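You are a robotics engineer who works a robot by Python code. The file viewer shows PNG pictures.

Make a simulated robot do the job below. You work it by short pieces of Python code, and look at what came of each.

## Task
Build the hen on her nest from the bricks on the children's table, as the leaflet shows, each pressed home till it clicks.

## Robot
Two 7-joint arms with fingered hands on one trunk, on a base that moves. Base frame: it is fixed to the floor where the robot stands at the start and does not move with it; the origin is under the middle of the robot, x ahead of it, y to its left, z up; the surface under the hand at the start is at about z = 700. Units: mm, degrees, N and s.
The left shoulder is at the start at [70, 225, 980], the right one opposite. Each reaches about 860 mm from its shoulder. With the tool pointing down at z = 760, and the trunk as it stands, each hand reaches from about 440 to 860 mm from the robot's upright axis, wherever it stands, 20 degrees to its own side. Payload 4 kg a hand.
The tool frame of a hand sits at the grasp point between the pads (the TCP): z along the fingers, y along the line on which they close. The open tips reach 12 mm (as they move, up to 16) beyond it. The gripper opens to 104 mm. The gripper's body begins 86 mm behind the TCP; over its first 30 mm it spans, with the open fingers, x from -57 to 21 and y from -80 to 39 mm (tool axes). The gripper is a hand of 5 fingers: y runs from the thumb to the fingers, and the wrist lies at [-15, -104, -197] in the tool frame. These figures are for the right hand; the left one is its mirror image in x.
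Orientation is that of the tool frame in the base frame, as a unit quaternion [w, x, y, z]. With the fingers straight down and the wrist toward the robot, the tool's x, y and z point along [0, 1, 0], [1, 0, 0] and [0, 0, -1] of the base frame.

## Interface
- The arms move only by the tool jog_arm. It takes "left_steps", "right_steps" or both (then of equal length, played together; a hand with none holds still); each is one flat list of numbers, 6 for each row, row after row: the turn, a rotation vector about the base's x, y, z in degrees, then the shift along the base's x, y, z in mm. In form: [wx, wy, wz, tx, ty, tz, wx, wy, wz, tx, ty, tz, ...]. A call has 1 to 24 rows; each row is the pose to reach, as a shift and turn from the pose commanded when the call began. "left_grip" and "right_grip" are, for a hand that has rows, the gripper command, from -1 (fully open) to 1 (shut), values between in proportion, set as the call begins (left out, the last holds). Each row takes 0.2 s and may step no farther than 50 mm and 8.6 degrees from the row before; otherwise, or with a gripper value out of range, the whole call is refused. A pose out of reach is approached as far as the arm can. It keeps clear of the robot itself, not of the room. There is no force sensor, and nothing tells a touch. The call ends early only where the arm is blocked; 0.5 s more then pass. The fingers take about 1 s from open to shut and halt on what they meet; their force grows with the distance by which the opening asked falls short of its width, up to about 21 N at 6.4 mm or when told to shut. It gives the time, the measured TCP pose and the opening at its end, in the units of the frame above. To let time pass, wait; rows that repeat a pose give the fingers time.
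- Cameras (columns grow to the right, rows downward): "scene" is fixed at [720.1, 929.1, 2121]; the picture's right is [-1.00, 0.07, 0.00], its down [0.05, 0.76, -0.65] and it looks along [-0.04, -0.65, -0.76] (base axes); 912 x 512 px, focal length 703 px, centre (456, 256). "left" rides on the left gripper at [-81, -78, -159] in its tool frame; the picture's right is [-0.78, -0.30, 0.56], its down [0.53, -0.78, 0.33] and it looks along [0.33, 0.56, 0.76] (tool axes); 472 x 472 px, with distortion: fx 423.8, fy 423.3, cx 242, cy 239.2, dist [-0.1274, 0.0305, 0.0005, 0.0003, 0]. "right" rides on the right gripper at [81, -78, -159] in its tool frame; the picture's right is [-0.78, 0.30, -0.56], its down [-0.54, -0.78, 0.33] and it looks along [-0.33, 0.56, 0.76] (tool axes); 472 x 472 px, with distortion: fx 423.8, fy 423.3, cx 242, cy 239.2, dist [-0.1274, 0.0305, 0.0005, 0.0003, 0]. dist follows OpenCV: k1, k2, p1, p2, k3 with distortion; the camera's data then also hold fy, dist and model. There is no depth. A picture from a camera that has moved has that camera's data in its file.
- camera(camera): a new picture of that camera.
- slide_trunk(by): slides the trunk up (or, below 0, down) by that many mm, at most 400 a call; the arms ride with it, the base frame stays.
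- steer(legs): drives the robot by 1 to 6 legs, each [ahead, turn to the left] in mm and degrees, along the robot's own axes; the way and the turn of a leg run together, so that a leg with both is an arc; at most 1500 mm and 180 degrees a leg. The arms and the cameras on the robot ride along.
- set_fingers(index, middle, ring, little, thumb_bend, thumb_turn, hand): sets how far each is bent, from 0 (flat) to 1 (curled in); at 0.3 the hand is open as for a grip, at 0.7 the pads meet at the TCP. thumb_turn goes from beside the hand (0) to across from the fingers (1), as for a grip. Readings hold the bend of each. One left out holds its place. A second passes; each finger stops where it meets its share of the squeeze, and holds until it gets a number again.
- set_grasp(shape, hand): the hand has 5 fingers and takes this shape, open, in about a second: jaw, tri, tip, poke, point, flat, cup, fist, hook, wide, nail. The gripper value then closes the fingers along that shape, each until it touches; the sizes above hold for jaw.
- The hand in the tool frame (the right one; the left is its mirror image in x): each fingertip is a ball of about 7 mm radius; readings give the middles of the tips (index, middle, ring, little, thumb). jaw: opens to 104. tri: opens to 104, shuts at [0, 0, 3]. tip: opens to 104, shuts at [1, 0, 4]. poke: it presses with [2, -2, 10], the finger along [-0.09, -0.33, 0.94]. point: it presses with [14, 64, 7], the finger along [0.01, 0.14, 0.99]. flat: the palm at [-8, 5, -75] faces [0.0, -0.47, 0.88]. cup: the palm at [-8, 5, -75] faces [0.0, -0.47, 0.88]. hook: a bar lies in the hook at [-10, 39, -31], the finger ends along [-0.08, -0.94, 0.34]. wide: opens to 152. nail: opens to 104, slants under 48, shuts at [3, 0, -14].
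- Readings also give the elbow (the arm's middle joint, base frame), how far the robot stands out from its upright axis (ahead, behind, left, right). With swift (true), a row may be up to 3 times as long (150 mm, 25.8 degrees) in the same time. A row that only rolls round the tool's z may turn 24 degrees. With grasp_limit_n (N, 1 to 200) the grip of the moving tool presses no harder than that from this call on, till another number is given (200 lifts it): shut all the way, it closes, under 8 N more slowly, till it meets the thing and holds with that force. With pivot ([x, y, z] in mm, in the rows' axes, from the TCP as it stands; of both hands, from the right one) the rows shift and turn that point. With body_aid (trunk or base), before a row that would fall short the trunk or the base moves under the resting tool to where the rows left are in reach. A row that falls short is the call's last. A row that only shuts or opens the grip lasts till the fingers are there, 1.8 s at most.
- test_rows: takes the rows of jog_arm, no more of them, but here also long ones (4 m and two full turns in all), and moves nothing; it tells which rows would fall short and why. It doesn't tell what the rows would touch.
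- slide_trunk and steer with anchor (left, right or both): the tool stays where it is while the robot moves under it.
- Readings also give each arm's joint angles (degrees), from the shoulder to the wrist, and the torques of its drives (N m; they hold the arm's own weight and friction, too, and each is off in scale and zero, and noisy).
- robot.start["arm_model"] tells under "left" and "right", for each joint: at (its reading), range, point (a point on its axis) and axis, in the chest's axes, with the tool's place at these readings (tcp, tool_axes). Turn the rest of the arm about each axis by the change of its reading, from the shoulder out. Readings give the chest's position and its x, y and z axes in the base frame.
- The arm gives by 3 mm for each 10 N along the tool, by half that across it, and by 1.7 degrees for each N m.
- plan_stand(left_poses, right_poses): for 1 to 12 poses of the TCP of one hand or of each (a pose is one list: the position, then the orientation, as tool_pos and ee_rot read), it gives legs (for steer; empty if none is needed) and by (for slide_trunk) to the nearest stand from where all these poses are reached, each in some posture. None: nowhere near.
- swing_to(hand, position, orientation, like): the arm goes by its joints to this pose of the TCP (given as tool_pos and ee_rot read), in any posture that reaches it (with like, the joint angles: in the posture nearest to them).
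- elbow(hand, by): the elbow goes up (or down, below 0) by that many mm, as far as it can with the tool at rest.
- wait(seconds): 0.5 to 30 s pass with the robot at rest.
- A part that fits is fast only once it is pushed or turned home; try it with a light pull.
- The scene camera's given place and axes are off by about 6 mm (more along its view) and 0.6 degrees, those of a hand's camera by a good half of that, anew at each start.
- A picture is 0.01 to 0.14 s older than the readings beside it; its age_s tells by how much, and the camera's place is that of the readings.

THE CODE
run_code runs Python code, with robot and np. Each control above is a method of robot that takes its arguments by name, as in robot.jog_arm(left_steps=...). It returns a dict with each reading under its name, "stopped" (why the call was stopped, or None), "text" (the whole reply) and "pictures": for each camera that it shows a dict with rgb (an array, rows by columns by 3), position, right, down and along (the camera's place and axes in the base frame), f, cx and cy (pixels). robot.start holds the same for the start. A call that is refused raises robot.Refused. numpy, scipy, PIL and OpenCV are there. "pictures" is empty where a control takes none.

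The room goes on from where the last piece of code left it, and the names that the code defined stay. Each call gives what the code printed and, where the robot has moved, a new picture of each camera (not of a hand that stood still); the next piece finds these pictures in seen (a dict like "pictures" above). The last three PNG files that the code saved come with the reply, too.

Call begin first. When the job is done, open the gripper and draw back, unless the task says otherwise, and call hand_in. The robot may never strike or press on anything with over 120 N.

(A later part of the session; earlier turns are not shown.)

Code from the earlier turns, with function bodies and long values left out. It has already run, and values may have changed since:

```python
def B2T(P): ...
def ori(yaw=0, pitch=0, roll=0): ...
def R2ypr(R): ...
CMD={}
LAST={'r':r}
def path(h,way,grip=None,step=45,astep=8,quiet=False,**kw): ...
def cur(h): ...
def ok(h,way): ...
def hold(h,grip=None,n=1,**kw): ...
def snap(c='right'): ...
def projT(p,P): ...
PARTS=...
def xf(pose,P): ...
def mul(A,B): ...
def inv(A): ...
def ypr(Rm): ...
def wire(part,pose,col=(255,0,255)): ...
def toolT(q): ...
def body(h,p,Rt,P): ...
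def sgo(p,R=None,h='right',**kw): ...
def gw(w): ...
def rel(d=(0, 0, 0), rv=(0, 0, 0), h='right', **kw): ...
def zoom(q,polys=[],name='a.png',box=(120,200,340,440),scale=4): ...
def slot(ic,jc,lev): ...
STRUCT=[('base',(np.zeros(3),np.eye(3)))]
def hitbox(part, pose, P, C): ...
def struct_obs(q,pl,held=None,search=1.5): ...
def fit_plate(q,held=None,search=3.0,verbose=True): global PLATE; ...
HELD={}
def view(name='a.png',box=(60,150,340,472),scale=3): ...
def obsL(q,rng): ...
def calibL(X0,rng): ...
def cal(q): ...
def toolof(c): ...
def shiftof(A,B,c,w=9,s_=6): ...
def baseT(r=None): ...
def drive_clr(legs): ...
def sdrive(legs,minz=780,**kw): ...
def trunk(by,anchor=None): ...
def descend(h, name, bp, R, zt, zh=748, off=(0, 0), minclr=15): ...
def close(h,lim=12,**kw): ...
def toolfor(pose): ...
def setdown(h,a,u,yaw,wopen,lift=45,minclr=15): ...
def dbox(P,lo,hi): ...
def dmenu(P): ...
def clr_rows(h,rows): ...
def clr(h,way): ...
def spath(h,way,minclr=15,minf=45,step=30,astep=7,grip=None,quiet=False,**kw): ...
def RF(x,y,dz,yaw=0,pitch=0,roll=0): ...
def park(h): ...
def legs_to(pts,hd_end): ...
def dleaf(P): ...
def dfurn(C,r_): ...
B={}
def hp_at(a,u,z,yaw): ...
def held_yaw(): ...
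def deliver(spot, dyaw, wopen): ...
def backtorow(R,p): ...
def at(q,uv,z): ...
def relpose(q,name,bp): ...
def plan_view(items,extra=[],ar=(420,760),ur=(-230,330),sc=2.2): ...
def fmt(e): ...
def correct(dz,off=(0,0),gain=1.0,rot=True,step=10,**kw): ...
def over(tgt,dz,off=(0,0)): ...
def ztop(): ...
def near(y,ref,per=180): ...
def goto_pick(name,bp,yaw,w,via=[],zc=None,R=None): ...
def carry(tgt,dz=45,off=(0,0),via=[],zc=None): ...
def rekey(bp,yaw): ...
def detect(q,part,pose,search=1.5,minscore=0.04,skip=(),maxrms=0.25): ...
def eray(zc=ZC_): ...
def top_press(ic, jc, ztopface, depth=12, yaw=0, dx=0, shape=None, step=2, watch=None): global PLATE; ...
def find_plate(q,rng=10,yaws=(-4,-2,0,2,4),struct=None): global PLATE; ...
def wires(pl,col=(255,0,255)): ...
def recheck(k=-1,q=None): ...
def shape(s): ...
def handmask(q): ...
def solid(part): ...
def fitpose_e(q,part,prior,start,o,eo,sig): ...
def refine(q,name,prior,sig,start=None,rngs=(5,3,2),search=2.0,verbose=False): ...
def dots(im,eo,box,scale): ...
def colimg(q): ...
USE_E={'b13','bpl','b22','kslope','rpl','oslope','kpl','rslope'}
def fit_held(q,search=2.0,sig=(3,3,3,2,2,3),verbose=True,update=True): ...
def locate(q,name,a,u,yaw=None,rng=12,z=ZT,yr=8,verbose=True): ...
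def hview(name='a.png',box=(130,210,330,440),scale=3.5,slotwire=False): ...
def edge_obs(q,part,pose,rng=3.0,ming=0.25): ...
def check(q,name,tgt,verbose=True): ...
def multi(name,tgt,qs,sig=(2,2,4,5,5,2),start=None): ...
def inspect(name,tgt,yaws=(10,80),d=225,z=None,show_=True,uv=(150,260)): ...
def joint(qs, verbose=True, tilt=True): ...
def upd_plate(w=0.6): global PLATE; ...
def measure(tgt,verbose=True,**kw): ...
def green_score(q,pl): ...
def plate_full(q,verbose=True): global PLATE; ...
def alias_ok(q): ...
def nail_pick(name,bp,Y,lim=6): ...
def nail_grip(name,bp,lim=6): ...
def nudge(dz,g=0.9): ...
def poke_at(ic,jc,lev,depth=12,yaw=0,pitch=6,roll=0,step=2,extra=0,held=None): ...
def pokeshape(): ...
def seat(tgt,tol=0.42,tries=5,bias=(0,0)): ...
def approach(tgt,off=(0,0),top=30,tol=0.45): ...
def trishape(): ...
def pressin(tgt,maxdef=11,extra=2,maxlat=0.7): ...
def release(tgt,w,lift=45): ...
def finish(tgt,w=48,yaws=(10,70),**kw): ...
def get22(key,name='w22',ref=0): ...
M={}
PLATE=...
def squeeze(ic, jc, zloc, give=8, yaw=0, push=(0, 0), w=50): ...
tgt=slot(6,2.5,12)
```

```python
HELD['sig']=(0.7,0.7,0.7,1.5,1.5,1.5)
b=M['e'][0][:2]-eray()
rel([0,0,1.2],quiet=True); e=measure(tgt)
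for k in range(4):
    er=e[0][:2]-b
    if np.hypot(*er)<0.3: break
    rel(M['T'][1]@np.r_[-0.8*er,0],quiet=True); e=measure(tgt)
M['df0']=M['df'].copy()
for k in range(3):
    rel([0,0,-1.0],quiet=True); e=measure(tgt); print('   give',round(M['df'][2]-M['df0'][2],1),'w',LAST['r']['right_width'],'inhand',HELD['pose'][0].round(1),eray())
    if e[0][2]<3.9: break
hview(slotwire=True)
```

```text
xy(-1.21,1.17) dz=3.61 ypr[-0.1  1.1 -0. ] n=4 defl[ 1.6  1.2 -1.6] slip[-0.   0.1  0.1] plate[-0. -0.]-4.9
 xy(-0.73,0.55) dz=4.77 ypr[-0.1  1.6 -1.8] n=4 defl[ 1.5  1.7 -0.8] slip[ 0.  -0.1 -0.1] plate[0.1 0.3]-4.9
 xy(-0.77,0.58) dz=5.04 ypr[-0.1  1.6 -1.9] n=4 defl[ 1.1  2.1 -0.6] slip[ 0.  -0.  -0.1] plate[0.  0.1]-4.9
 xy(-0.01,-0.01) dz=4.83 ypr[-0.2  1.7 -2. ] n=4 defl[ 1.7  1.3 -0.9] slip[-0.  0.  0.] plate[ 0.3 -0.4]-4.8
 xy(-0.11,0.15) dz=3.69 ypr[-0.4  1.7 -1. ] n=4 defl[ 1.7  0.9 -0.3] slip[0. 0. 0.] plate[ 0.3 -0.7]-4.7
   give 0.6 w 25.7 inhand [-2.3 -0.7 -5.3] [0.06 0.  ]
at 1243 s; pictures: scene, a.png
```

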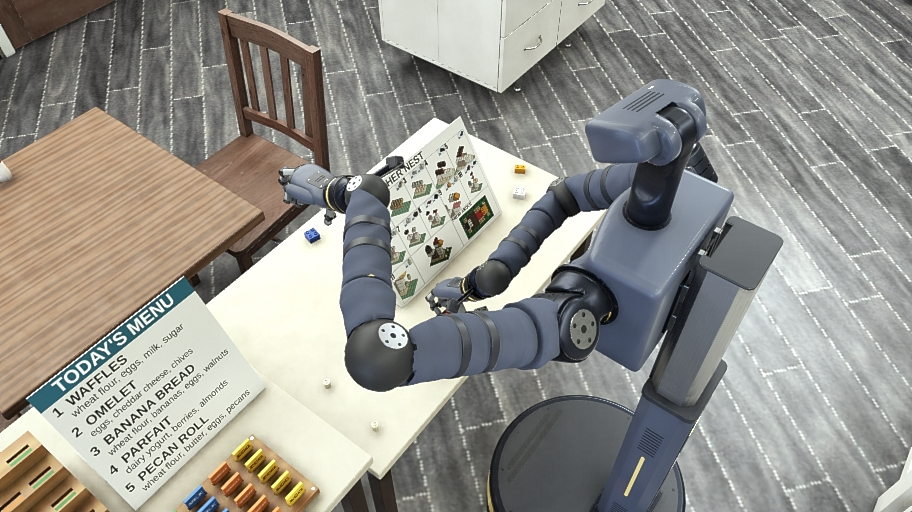

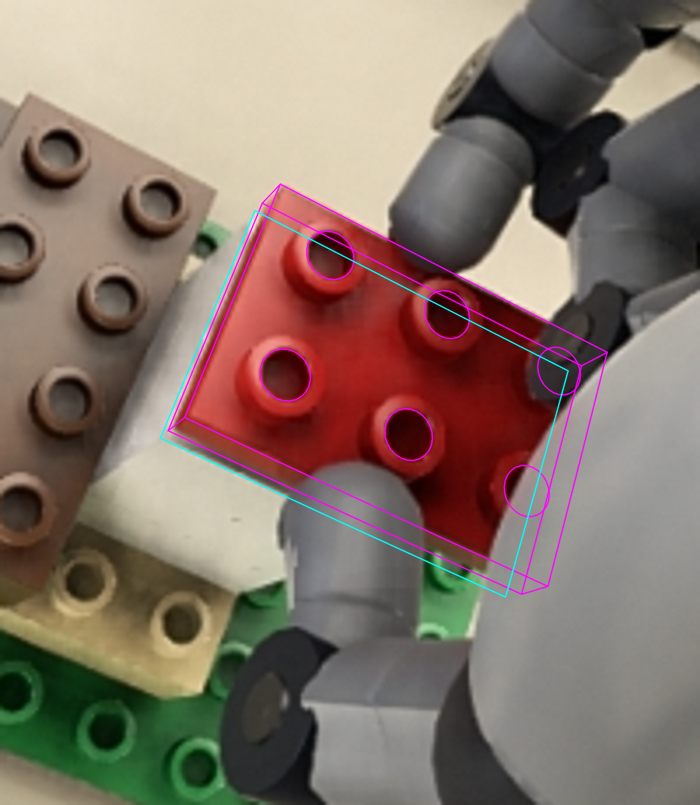

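```python
for k in range(6):
    rel([0,0,-1.2],quiet=True); e=measure(tgt); g=M['df'][2]-M['df0'][2]; print('   give',round(g,1),'w',LAST['r']['right_width'],'inhand',HELD['pose'][0].round(1),np.array(LAST['r']['right_fingertips'])[[0,4]].tolist())
    if g>3.8 or abs(ypr(e[1])[2])>5 or np.hypot(*e[0][:2])>1.2: break
hview(slotwire=True)
```

```text
xy(0.01,0.13) dz=2.95 ypr[-0.1  1.6  0.7] n=4 defl[ 0.8  1.5 -0.1] slip[0.1 0.  0.1] plate[-0.9  0.4]-4.9
   give 0.8 w 25.7 inhand [-2.3 -0.6 -5.2] [[1.9, 20.0, -12.7], [1.0, -22.4, -14.6]]
 xy(0.21,0.01) dz=2.35 ypr[-0.1  0.8  1.3] n=4 defl[0.7 1.5 0.7] slip[-0.2  0.3  0.1] plate[-0.4  0.2]-4.9
   give 1.6 w 26.0 inhand [-2.4 -0.3 -5.1] [[2.4, 20.3, -14.0], [1.1, -22.2, -14.7]]
 xy(0.07,0.07) dz=2.24 ypr[-0.2  1.   2. ] n=4 defl[1.1 0.8 1.2] slip[ 0.2  0.  -0.4] plate[ 0.4 -0.8]-4.9
   give 2.1 w 26.2 inhand [-2.2 -0.3 -5.5] [[2.4, 20.3, -14.0], [1.1, -22.2, -14.7]]
 xy(0.11,0.09) dz=2.16 ypr[-0.   0.8  2.4] n=4 defl[1.2 0.8 2. ] slip[ 0.   0.  -0.2] plate[ 0.2 -0.3]-4.9
   give 2.9 w 26.5 inhand [-2.2 -0.3 -5.7] [[2.4, 20.3, -14.0], [1.1, -22.2, -14.7]]
 xy(0.09,0.26) dz=0.96 ypr[-0.1  1.1  6.1] n=4 defl[1.  0.8 2.1] slip[ 0.3 -0.2 -0.2] plate[-0.2  0.1]-5.0
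   give 3.0 w 26.5 inhand [-1.9 -0.5 -6. ] [[2.4, 20.3, -14.0], [1.1, -22.2, -14.7]]
at 1246 s; pictures: scene, right, a.png
```

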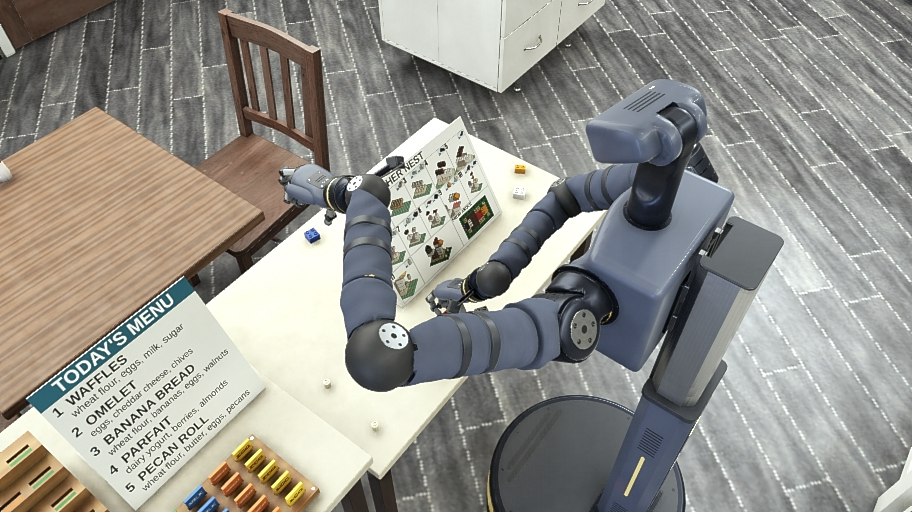

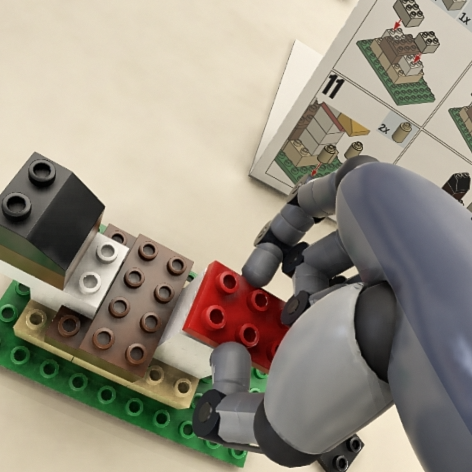

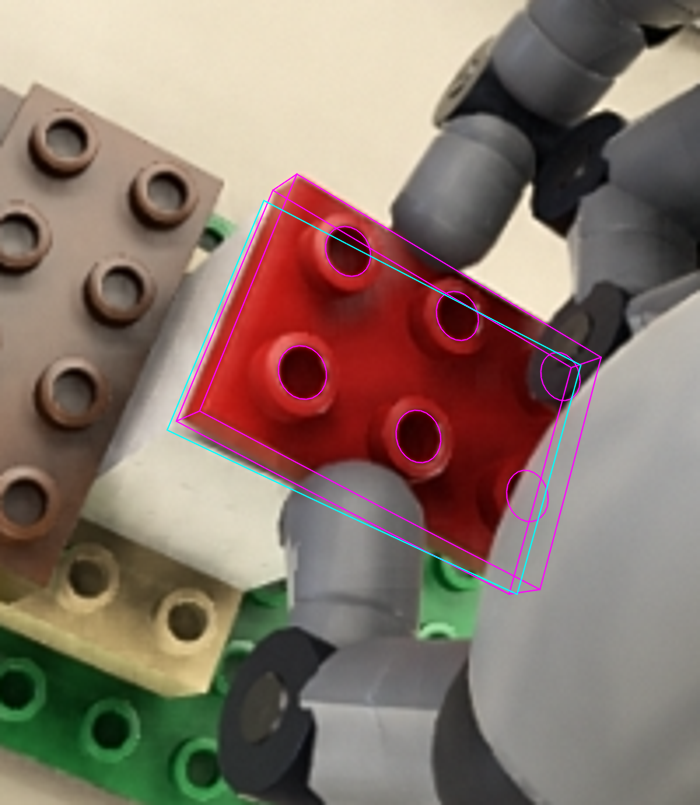

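```python
release(tgt,41,lift=40)
e=inspect('rpl',tgt,(0,60),show_=False)
pokeshape()
poke_at(5.48,2.5,13,depth=7,extra=2,yaw=0,pitch=8,held=('rpl',tgt))
e=inspect('rpl',tgt,(0,40,80)); print(PLATE[0],ypr(PLATE[1]))
```

```text
multi rpl xy(-0.15,0.47) dz=1.53 ypr[-0.   0.8  6.5] studs=[6, 6] gaps at corner studs [-0.15  3.44 -0.38  3.21] res=0.29
 poke (height/give): 1.9/0.1 -0.2/0.1 -1.8/0.4 -2.1/2.2 -2.4/3.8 -3.8/4.4 -3.9/6.4 -4.6/7.6 xy [-0.3  0.4] [-0.4 -0.5] tip [1.7, 0.5, 2.8] plate moved [1.8 1.1] [2.  0.7]
 multi rpl xy(-0.08,0.24) dz=0.13 ypr[ 0.1  0.1 -0.2] studs=[6, 6, 6] gaps at corner studs [0.21 0.08 0.18 0.05] res=0.44
[530.77 450.66 700.  ] [-4.45  0.    0.  ]
at 1273 s; pictures: scene, right, a.png
```

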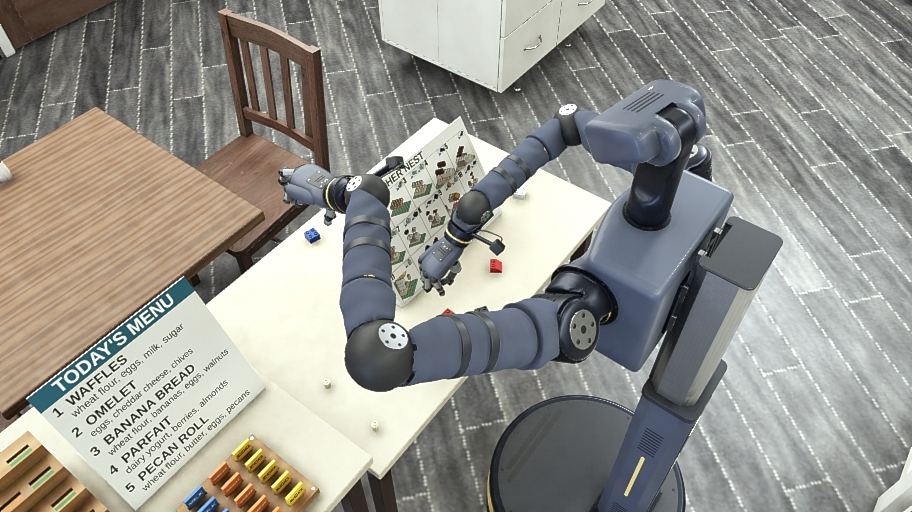

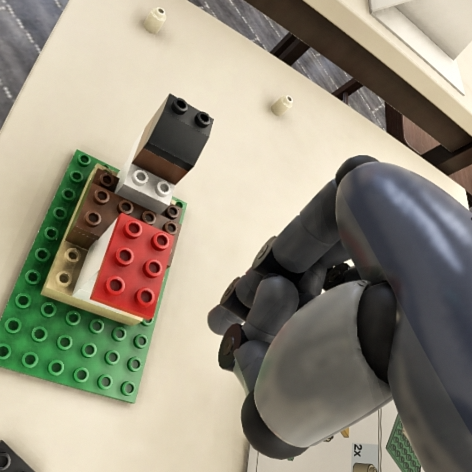

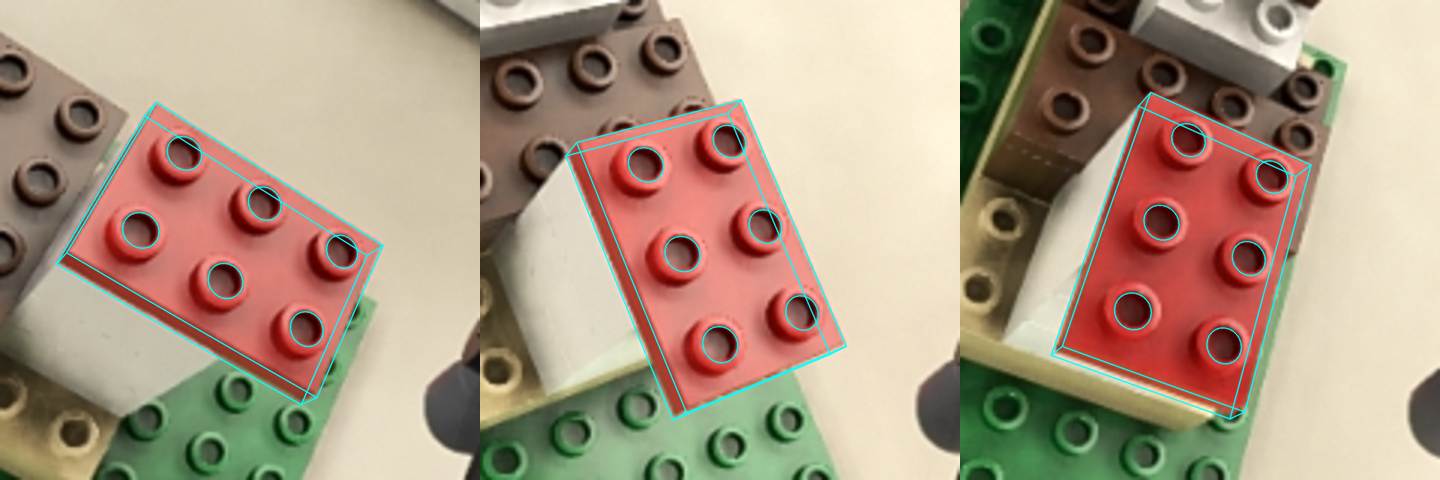

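```python
STRUCT.append(('rpl',tgt)); joint(M['qs'])
rel([0,0,max(0,ztop()+45-cur('right')[2])],step=12,quiet=True)
trishape()
spath('right',[(np.r_[520,330,855],ori(40)),(np.r_[520,150,830],ori(10)),(np.r_[560,-60,810],ori(10))],quiet=True,grip=gw(54))
print(LAST['r']['chest position'],LAST['r']['trunk travel left (down, up)'])
way=[(np.r_[711,-179,790],ori(30)),(np.r_[711,-179,714],ori(30))]
print(ok('right',way),clr('right',way))
```

```text
1 tan     n= 4 dz=-0.14±0.40 tilt=(0.3,-0.2)
  6 b13     n= 1 dz=0.06±0.65 tilt=(0.2,0.5)
  7 b13     n= 2 dz=0.46±0.26 tilt=(1.0,-0.1)
  8 bpl     n=12 dz=0.17±0.11 tilt=(0.8,0.3)
  9 w23     n= 6 dz=0.45±0.20 tilt=(-0.4,-0.3)
  13 kslope  n= 2 dz=0.22±0.26 tilt=(-1.7,-0.4)
  14 rpl     n=18 dz=0.11±0.17 tilt=(-0.3,-0.1)
  rms px 0.082
[312.1, 171.3, 1184.6] [-680.0, 260.0]
True ((75.0, 7, 2, 12), (140.7, 18, 11))
at 1280 s; pictures: scene, right
```

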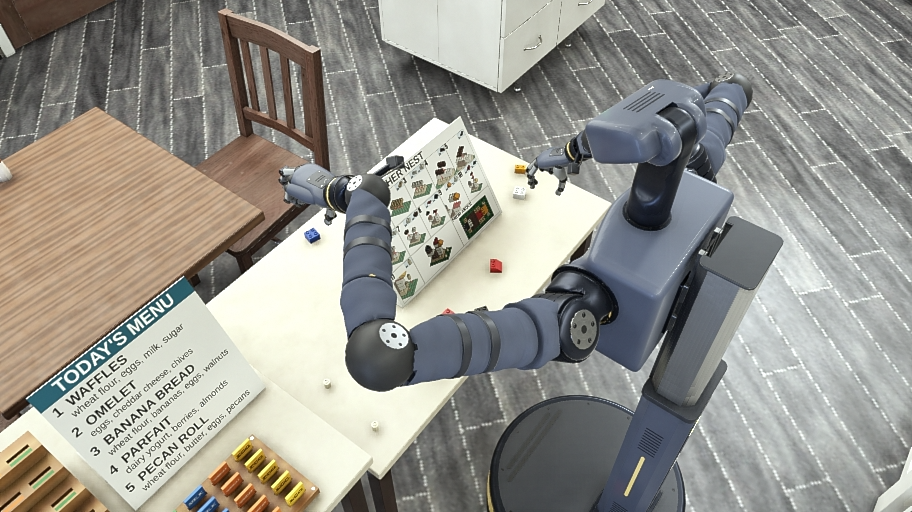

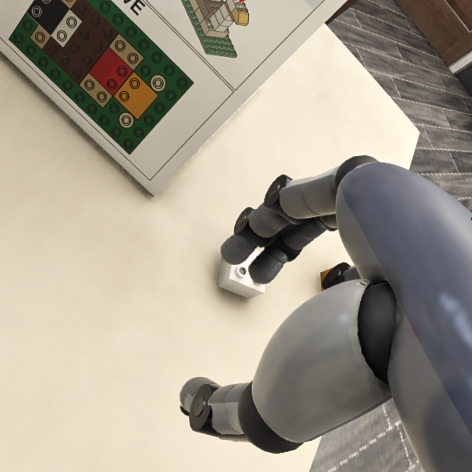

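```python
spath('right',[(np.r_[640,-130,795],ori(22)),(np.r_[700,-172,785],ori(30))],step=15,quiet=True)
bp=goto_pick('oslope',B['oslope'],30.1,54,zc=785)
q=cal(snap()); c=projT(q,bp[0]+[0,0,10])[0].astype(int)
zoom(q,wire(PARTS['oslope'],bp),'a.png',(c[0]-60,c[1]-60,c[0]+60,c[1]+60),5); print(LAST['r']['right_joint angles'],LAST['r']['chest position'])
```

```text
oslope [ 711.52 -178.57  700.  ] ypr[30.13  0.    0.  ] studs=2 edges=145/147 med=0.20
[57.3, 56.4, -78.0, 45.9, 124.7, -43.6, -64.8] [312.2, 170.6, 1188.1]
at 1285 s; pictures: scene, right, a.png
```

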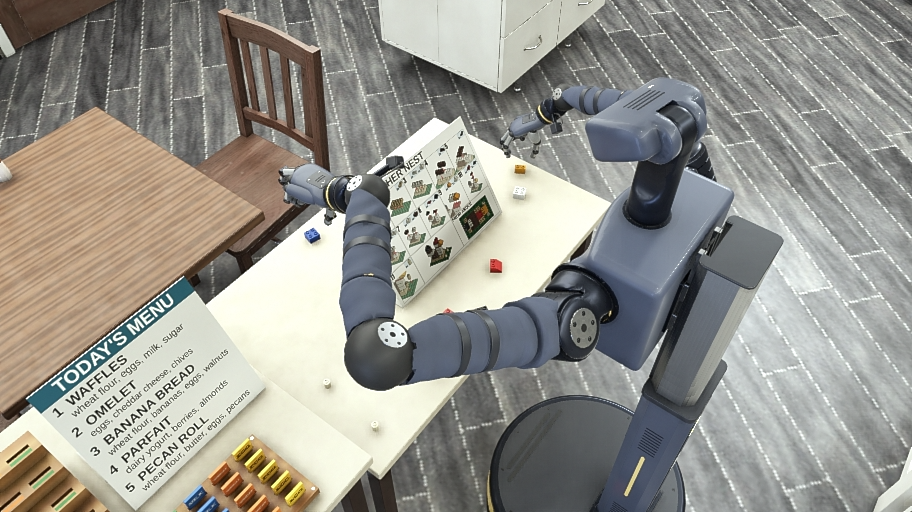

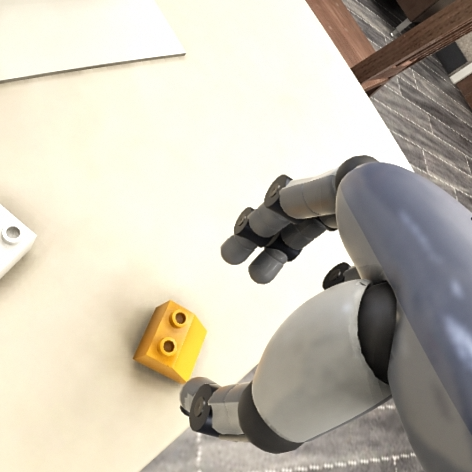

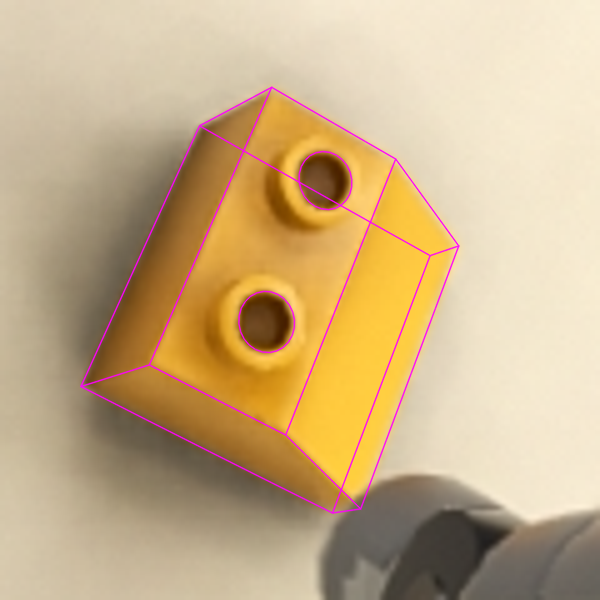

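```python
bp=descend('right','oslope',bp,ori(ypr(bp[1])[0]),716.5,off=(0,4.2)); HELD['sig']=None; close('right',15)
q=M['q']; b=refine(q,'oslope',(np.r_[M['hp'][0][:2],700],M['hp'][1]),(5,5,0.01,1,1,3),verbose=True)
print(mul(inv(toolT(q)),b)[0],HELD['pose'][0]); hview()
```

```text
oslope [ 711.54 -177.79  700.  ] ypr[30.12  0.    0.  ] studs=2 edges=128/138 med=0.26
  oslope [ 712.65 -178.55  700.  ] ypr[30.39  0.    0.  ] studs=2 edges=121/134 med=0.29
 last correction [-0.24 -0.92 -3.01]
  oslope [ 711.8  -178.57  700.  ] ypr[30.22  0.   -0.  ] studs=2 edges=130/139 med=0.21
 tool-brick [-1.55  4.78 17.98]
 held studs=2 edges=66/96 med=0.41 moved in hand [ 0.08 -2.31 -4.25] [-0.92 -0.5  -3.28]
 width 25.7 brick [ 712.11 -180.99  695.82] ypr[26.93 -0.   -1.06] tips [[9.4, 19.0, 4.3], [-9.0, 17.1, 3.3], [0.4, -22.2, 3.6]]
  oslope [ 709.01 -180.06  700.  ] ypr[26.92  0.86 -0.47] studs=2 edges=71/93 med=0.30
[-4.43 -1.79 18.05] [-6.77  0.41 22.24]
at 1289 s; pictures: scene, right, a.png
```

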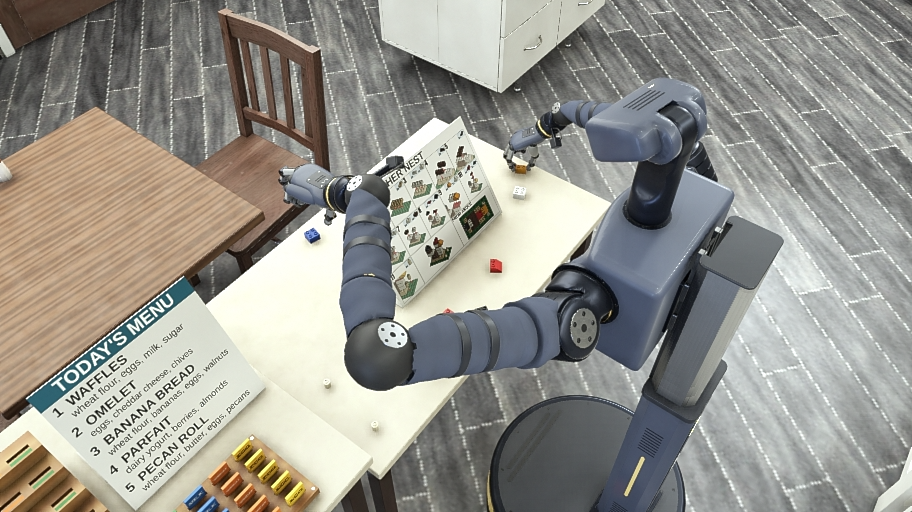

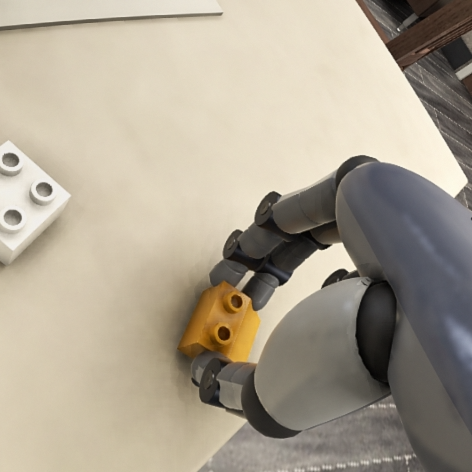

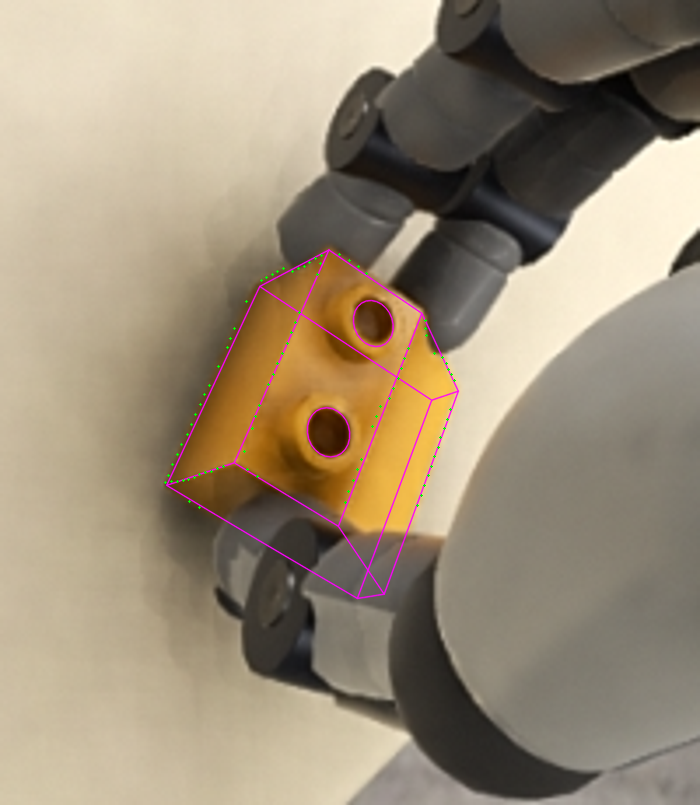

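```python
hold('right',gw(46)); q=cal(snap()); b=locate(q,'oslope',709,-180,yaw=27,rng=3)
d=np.r_[(b[0]+b[1]@[1.0,4.5,0])[:2],714.7]-toolT(q)[0]; print(d)
rel(d,[0,0,ypr(b[1])[0]-R2ypr(CMD['right'][1])[0]],step=3,quiet=True)
r=hold('right',1,grasp_limit_n=15); q=cal(snap())
b=refine(q,'oslope',b,(5,5,0.01,0.7,0.7,3),rngs=(5,3,2,2),search=3,verbose=True)
HELD.update(name='oslope',pose=mul(inv(toolT(q)),b),sig=(1.5,1.5,0.12,0.3,0.3,1.5)); M.update(q=q,hp=b,T=b)
print(HELD['pose'][0],r['right_width'],np.array(r['right_fingertips'])[[0,1,4]].tolist()); hview()
```

```text
oslope [ 709.47 -179.8   700.  ] ypr[27.62  0.    0.  ] studs=2 edges=112/127 med=0.24
[ 0.03  0.01 -3.23]
  oslope [ 708.97 -179.86  700.  ] ypr[27.99 -0.33 -0.68] studs=2 edges=80/94 med=0.17
[-4.36 -1.28 14.31] 25.5 [[9.0, 19.2, 3.8], [-9.1, 19.8, 4.3], [0.8, -23.6, 3.1]]
at 1292 s; pictures: scene, right, a.png
```

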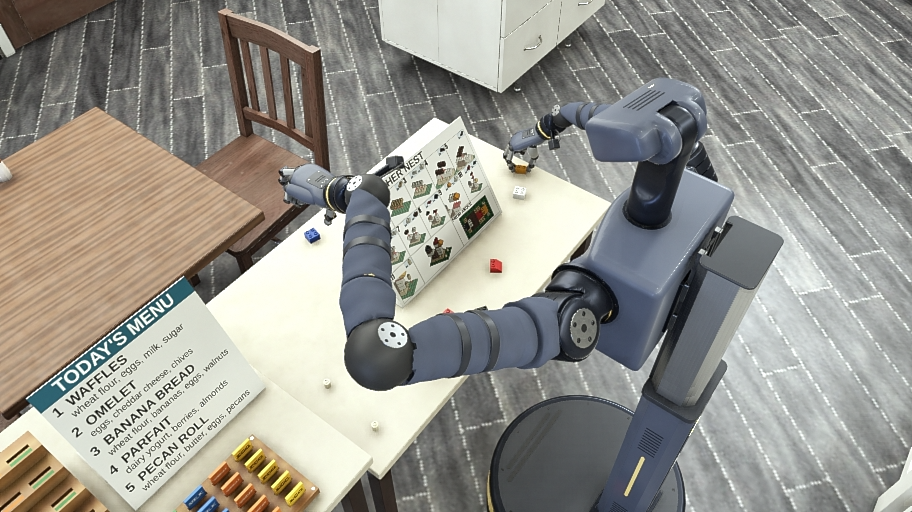

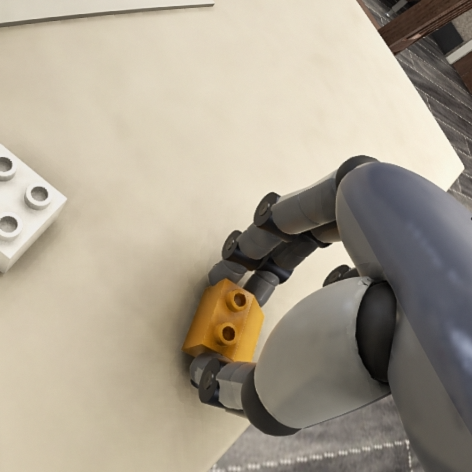

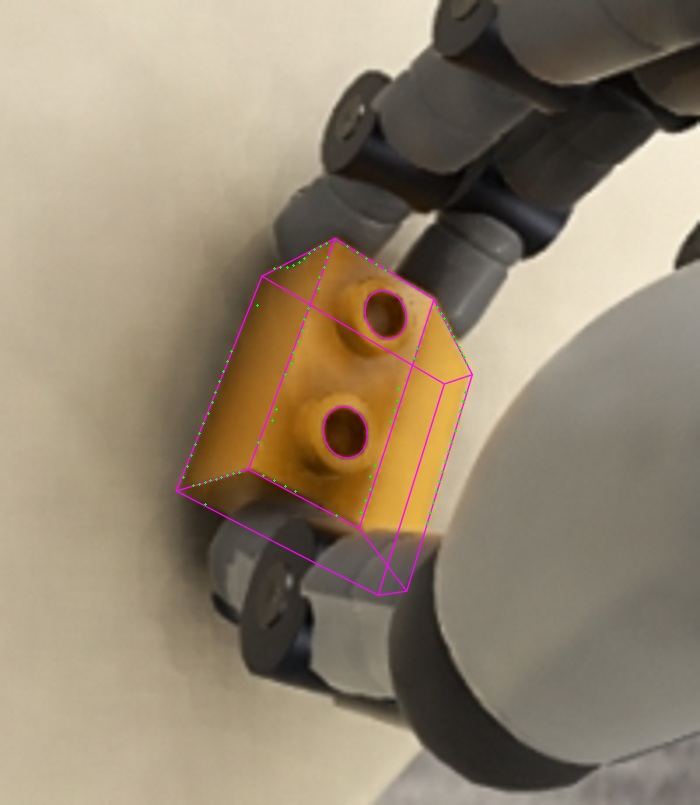

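```python
tgt=slot(7.5,2.5,13)
path('right',[(cur('right')+[0,0,24],None)],step=8,quiet=True)
q=cal(snap()); hp=fit_held(q,sig=HELD['sig'])
p,R=over(tgt,25)
spath('right',[(np.r_[690,-165,775],None),(np.r_[600,-100,780],ori(15))],step=15,quiet=True)
spath('right',[(np.r_[530,30,790],ori(5)),(np.r_[520,280,p[2]],R),(p,R)],step=25,quiet=True)
measure(tgt); print(alias_ok(M['q']),M['st'],HELD['pose'][0]); hview(slotwire=True)
print('free fit',fmt(mul(inv(M['T']),fit_held(M['q'],update=False,verbose=False))))
```

```text
held studs=2 edges=89/101 med=0.13 moved in hand [ 0.78  0.06 -0.07] [-0.3   0.05  0.97]
 xy(-0.02,0.66) dz=22.37 ypr[-1.   1.   0.1] n=2 defl[ 0.7  1.3 -1.4] slip[0.1 0.2 0.9] plate[0.5 0.3]-4.3
True (2, 0.12186103511613058, 93, 100) [-4.59 -0.4  15.29]
free fit xy(0.03,0.55) dz=22.10 ypr[-1.1  1.1  0.2]
at 1301 s; pictures: scene, right, a.png
```

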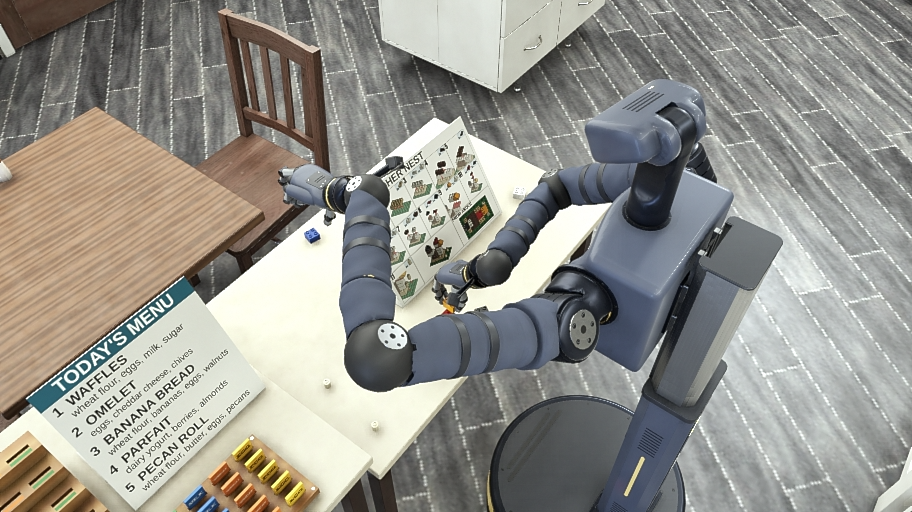

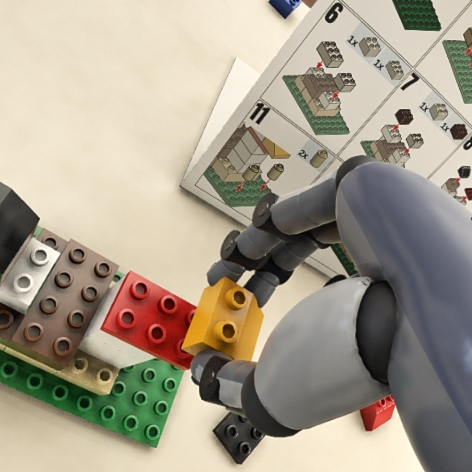

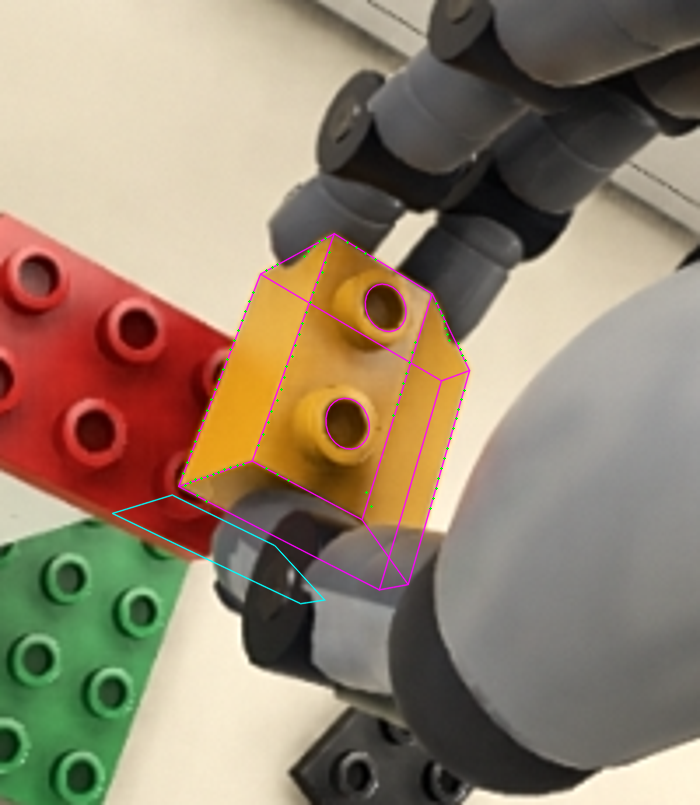

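```python
def touch(n=8,st=1.0):
    e=M['e']; z=[e[0][2]]; g=[0]; M['df0']=M['df'].copy()
    for k in range(n):
        rel([0,0,-st],quiet=True); e=measure(tgt); z.append(e[0][2]); g.append(M['df'][2]-M['df0'][2])
        if (z[0]-z[-1])<st*(k+1)-1.1 and z[-2]-z[-1]<0.45*st: break
    print('  z',np.round(z,2),'give',np.round(g,1),'ray',eray())
correct(11,step=6); measure(tgt); correct(6.5,gain=0.9,step=4); e=measure(tgt)
for k in range(4):
    if np.hypot(*e[0][:2])<0.35 and abs(ypr(e[1])[0])<0.7: break
    correct(6.3,gain=0.7,step=4); e=measure(tgt)
touch(); print(HELD['pose'][0]); hview(slotwire=True)
```

```text
xy(0.45,-1.09) dz=10.36 ypr[-1.4 -0.1  0.1] n=2 defl[ 1.9  0.2 -3.3] slip[-0.5 -0.1  0. ] plate[ 0.8 -0.3]-4.4
 xy(-0.07,0.28) dz=7.33 ypr[-0.1 -0.2 -0.3] n=2 defl[ 2.2  0.  -1.9] slip[-0. -0.  0.] plate[ 0.6 -0.6]-4.2
 xy(0.11,0.33) dz=6.27 ypr[ 1.8 -0.1  0.4] n=2 defl[ 1.1  1.3 -1.4] slip[-0.3 -0.   0. ] plate[-0.9  0.6]-4.5
 xy(0.43,0.61) dz=5.31 ypr[ 1.9 -0.1  0.5] n=2 defl[ 1.   1.  -0.9] slip[0. 0. 0.] plate[-0.8 -0.3]-4.5
 xy(0.11,0.54) dz=4.41 ypr[ 1.9 -0.1  0.5] n=2 defl[ 1.2  1.3 -1.2] slip[-0.  0.  0.] plate[0.2 0.3]-4.5
 xy(0.78,-0.18) dz=4.12 ypr[ 1.9 -0.1  0.5] n=2 defl[ 1.9 -0.4 -0.5] slip[-0. -0. -0.] plate[ 0.1 -0.7]-4.4
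 xy(1.11,0.08) dz=2.80 ypr[ 1.9 -0.1  0.5] n=2 defl[ 2.6  0.1 -0.4] slip[-0. -0. -0.] plate[ 0.3 -0.2]-4.3
 xy(1.02,0.02) dz=2.46 ypr[ 2.2 -0.3  0.1] n=2 defl[ 1.5 -0.1 -0.2] slip[-0.3  0.2 -0. ] plate[-0.5 -0.6]-4.5
  z [7.33 6.27 5.31 4.41 4.12 2.8  2.46] give [0.  0.4 1.  0.7 1.3 1.5 1.6] ray [0.57 0.47]
[-5.62 -0.25 15.31]
at 1306 s; pictures: scene, right, a.png
```

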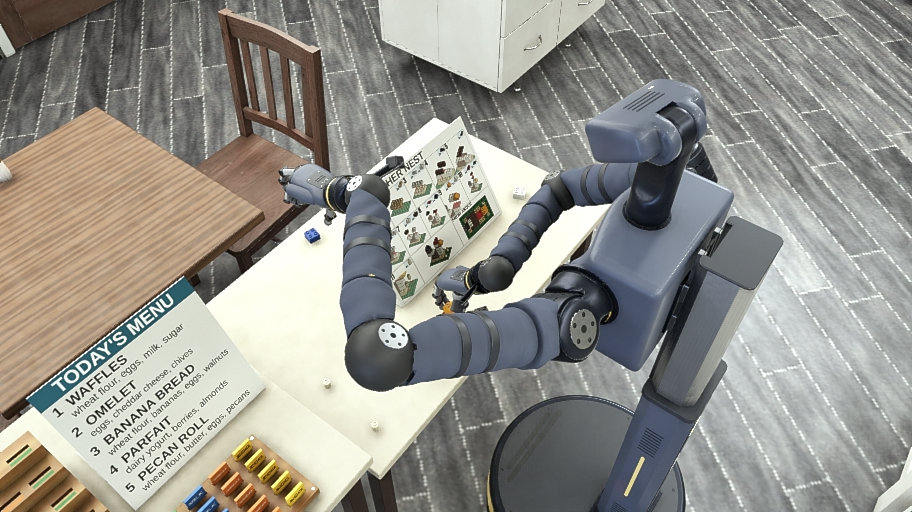

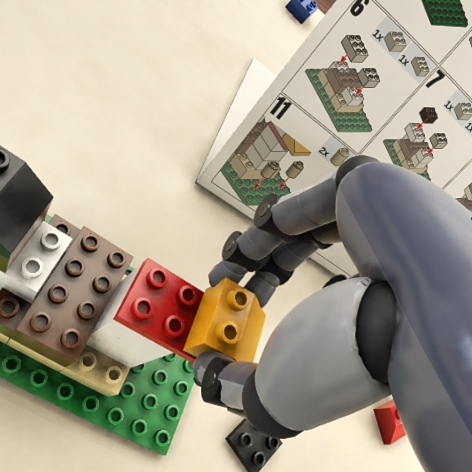

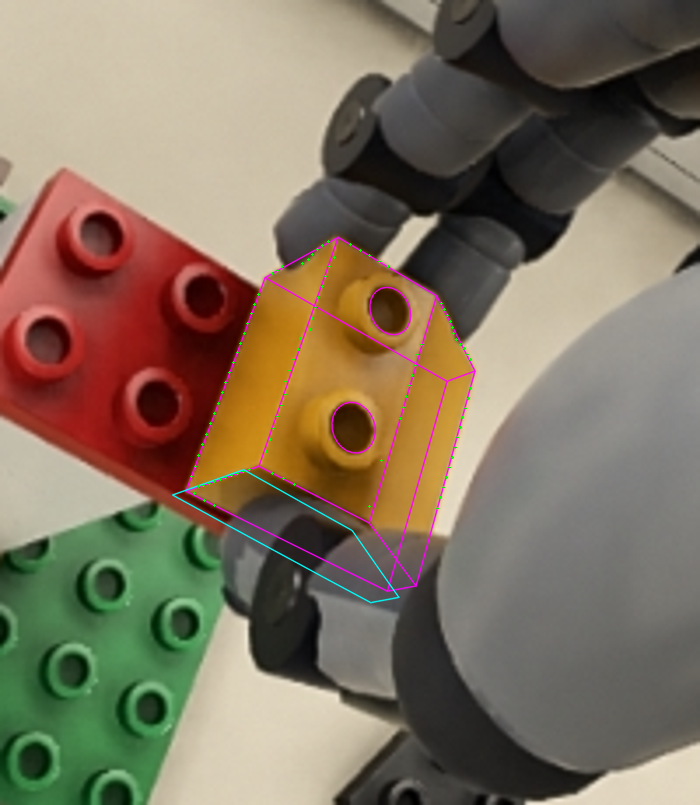

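```python
def reseat(b,lift=2.0,n=4,tol=0.28,ytol=0.7):
    rel([0,0,lift],quiet=True); e=measure(tgt)
    for m in range(n):
        er=e[0][:2]-b; yw=ypr(e[1])[0]
        if np.hypot(*er)<tol and abs(yw)<ytol: break
        p0=PLATE[0].copy()
        rel(M['T'][1]@np.r_[-0.75*er,0],[0,0,0 if abs(yw)<0.4 else -0.75*yw],quiet=True); e=measure(tgt)
        if np.linalg.norm(PLATE[0]-p0)>2.5: print('plate moves'); break
b=M['e'][0][:2]-eray(); print(b)
reseat(b); touch(n=3,st=0.9); print(HELD['pose'][0])
```

```text
[ 0.45 -0.45]
 xy(0.34,0.94) dz=3.12 ypr[ 2.4 -0.3  0.1] n=2 defl[ 0.8  1.4 -1.5] slip[ 0.1 -0.2  0. ] plate[-0.3  0.5]-4.7
 xy(0.09,-0.25) dz=3.03 ypr[ 0.3 -0.2  0.2] n=2 defl[ 0.5  2.3 -2.1] slip[-0. -0.  0.] plate[-0.4  1.3]-4.6
 xy(0.12,-0.34) dz=3.03 ypr[ 0.2 -0.2  0.2] n=2 defl[ 0.2  2.3 -2.2] slip[-0.  0.  0.] plate[-0.2  0.5]-4.6
 xy(0.43,-0.06) dz=2.80 ypr[-0.1 -0.5 -0.1] n=2 defl[ 0.5  2.4 -2.3] slip[ 0.3 -0.3 -0. ] plate[0.  0.4]-4.6
 xy(1.04,-0.50) dz=2.62 ypr[-0.2 -0.5 -0.2] n=2 defl[ 1.   1.4 -1.7] slip[ 0. -0.  0.] plate[-0.3 -0.8]-4.5
 xy(1.17,-0.61) dz=2.60 ypr[-0.2 -0.6 -0.2] n=2 defl[ 1.2  1.3 -0.7] slip[-0.  0.  0.] plate[-0.1 -0.2]-4.5
 xy(0.73,-1.17) dz=2.07 ypr[-0.3 -0.7 -0.3] n=2 defl[ 1.3  1.3 -0.3] slip[-0.1  0.  -0. ] plate[0.4 0.3]-4.4
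 xy(0.98,-1.28) dz=1.35 ypr[-0.2 -1.  -1.1] n=2 defl[ 1.4  1.8 -0.6] slip[-0.4  0.2 -0. ] plate[0.4 0.3]-4.4
  z [2.62 2.6  2.07 1.35] give [0.  1.  1.3 1.1] ray [-0.02 -0.19]
[-5.69 -0.44 15.3 ]
at 1310 s; pictures: scene
```

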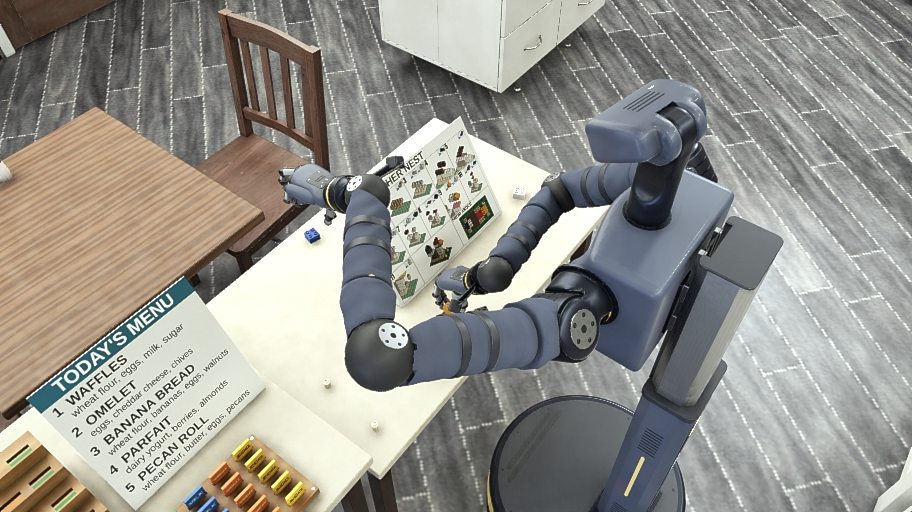

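```python
def zray():
    e=M['e']; C=xf(inv(M['T']),B2T(M['q']['position'])); P=xf(e,np.array([0,0,PARTS[HELD['name']]['h']])); d=P-C; d=d/d[2]
    t=-(P[:2]@d[:2])/(d[:2]@d[:2]); return round(float(e[0][2]+t),2),round(float(np.cross(d[:2],P[:2])/np.linalg.norm(d[:2])),2)
hold('right',1,grasp_limit_n=200); e=measure(tgt); print(zray())
for k in range(6):
    rel([0,0,-1.3],quiet=True); e=measure(tgt); g=M['df'][2]-M['df0'][2]; zr=zray(); print('   give',round(g,1),'zray',zr,'inhand',HELD['pose'][0].round(1))
    if g>4.8 or zr[0]<0.2 or abs(ypr(e[1])[2])>4: break
hview(slotwire=True)
```

```text
xy(1.00,-1.19) dz=1.47 ypr[ 0.3 -1.  -1.1] n=2 defl[ 1.3  1.7 -0.6] slip[ 0.4  0.1 -0. ] plate[0.2 0.3]-4.4
(2.91, 0.07)
 xy(1.05,-1.20) dz=1.36 ypr[ 0.3 -1.  -1.1] n=2 defl[1.4 1.7 0.5] slip[-0.   0.1 -0. ] plate[0.2 0.1]-4.4
   give 2.2 zray (2.88, 0.07) inhand [-5.3 -0.2 15.3]
 xy(1.09,-1.24) dz=0.14 ypr[ 0.2 -1.   0. ] n=2 defl[2.  2.  0.7] slip[0.3 0.2 0. ] plate[0.9 0.8]-4.3
   give 2.3 zray (2.11, 0.3) inhand [-5.  -0.  15.3]
 xy(1.16,-1.24) dz=-1.61 ypr[ 0.2 -0.9 -0.2] n=2 defl[1.2 1.4 1. ] slip[-0.1 -0.   0. ] plate[-0.7 -0.3]-4.3
   give 2.7 zray (0.37, 0.17) inhand [-5.1 -0.1 15.3]
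 xy(1.25,-1.34) dz=-1.84 ypr[ 0.2 -0.9 -0.5] n=2 defl[1.1 1.4 2.2] slip[-0.1  0.  -0. ] plate[-0.4 -0.1]-4.3
   give 3.8 zray (0.25, 0.09) inhand [-5.2 -0.  15.3]
 xy(1.35,-1.41) dz=-2.06 ypr[ 0.2 -0.7 -0.6] n=2 defl[1.2 1.5 3.2] slip[-0.1  0.   0. ] plate[-0.1 -0. ]-4.3
   give 4.8 zray (0.19, -0.0) inhand [-5.3  0.  15.3]
at 1313 s; pictures: scene, right, a.png
```

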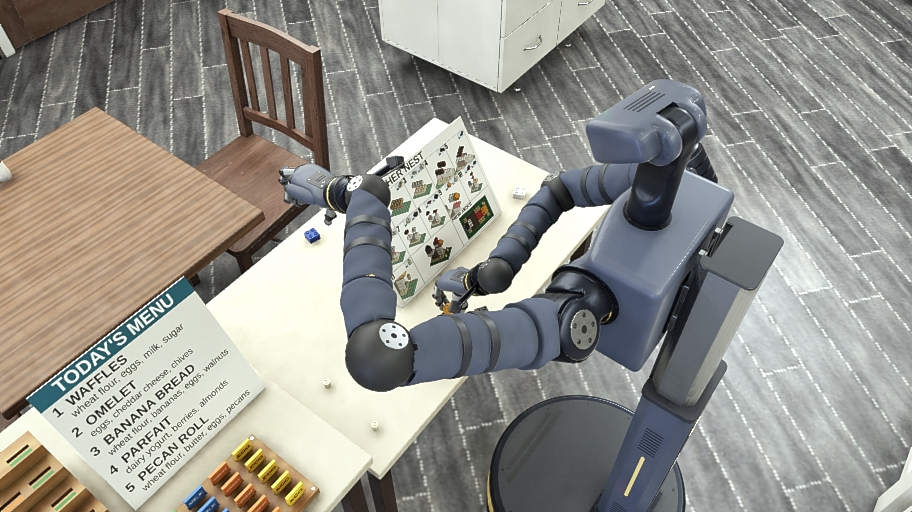

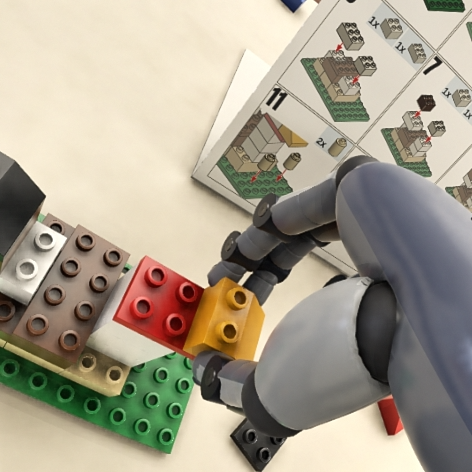

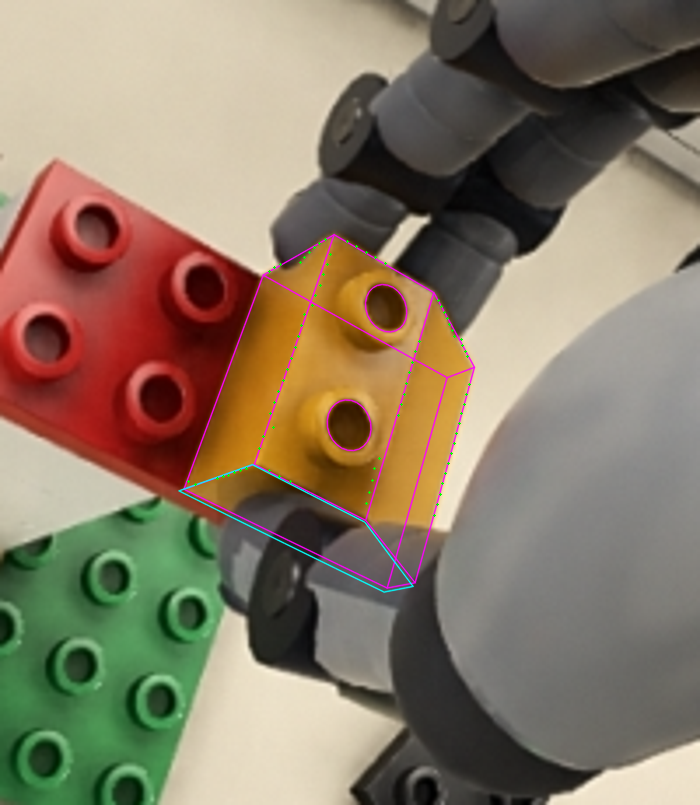

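```python
release(tgt,48)
STRUCT.append(('oslope',tgt))
e=inspect('oslope',tgt,(0,40,80)); print(PLATE[0],ypr(PLATE[1])); joint(M['qs']); multi('rpl',STRUCT[14][1],M['qs'])
```

```text
multi oslope xy(0.21,0.04) dz=0.38 ypr[ 0.7 -0.1  0.2] studs=[2, 2, 2] gaps at corner studs [0.33 0.39 0.37 0.43] res=0.76
[530.59 450.85 700.  ] [-4.42  0.    0.  ]
  1 tan     n= 5 dz=0.33±0.30 tilt=(0.4,-0.5)
  6 b13     n= 1 dz=0.14±0.57 tilt=(0.2,0.4)
  7 b13     n= 2 dz=0.27±0.27 tilt=(0.5,0.1)
  8 bpl     n= 8 dz=0.18±0.13 tilt=(0.9,0.3)
  9 w23     n= 4 dz=0.33±0.37 tilt=(-0.5,-0.2)
  13 kslope  n= 2 dz=0.36±0.30 tilt=(-1.6,-0.4)
  14 rpl     n=10 dz=0.12±0.20 tilt=(-0.6,-0.1)
  15 oslope  n= 6 dz=0.18±0.26 tilt=(-0.4,-0.1)
  rms px 0.073
 multi rpl xy(-0.02,-0.03) dz=0.01 ypr[ 0.1  0.2 -0.3] studs=[4, 4, 2] gaps at corner studs [ 0.12 -0.05  0.06 -0.11] res=0.24
at 1322 s; pictures: scene, right, a.png
```

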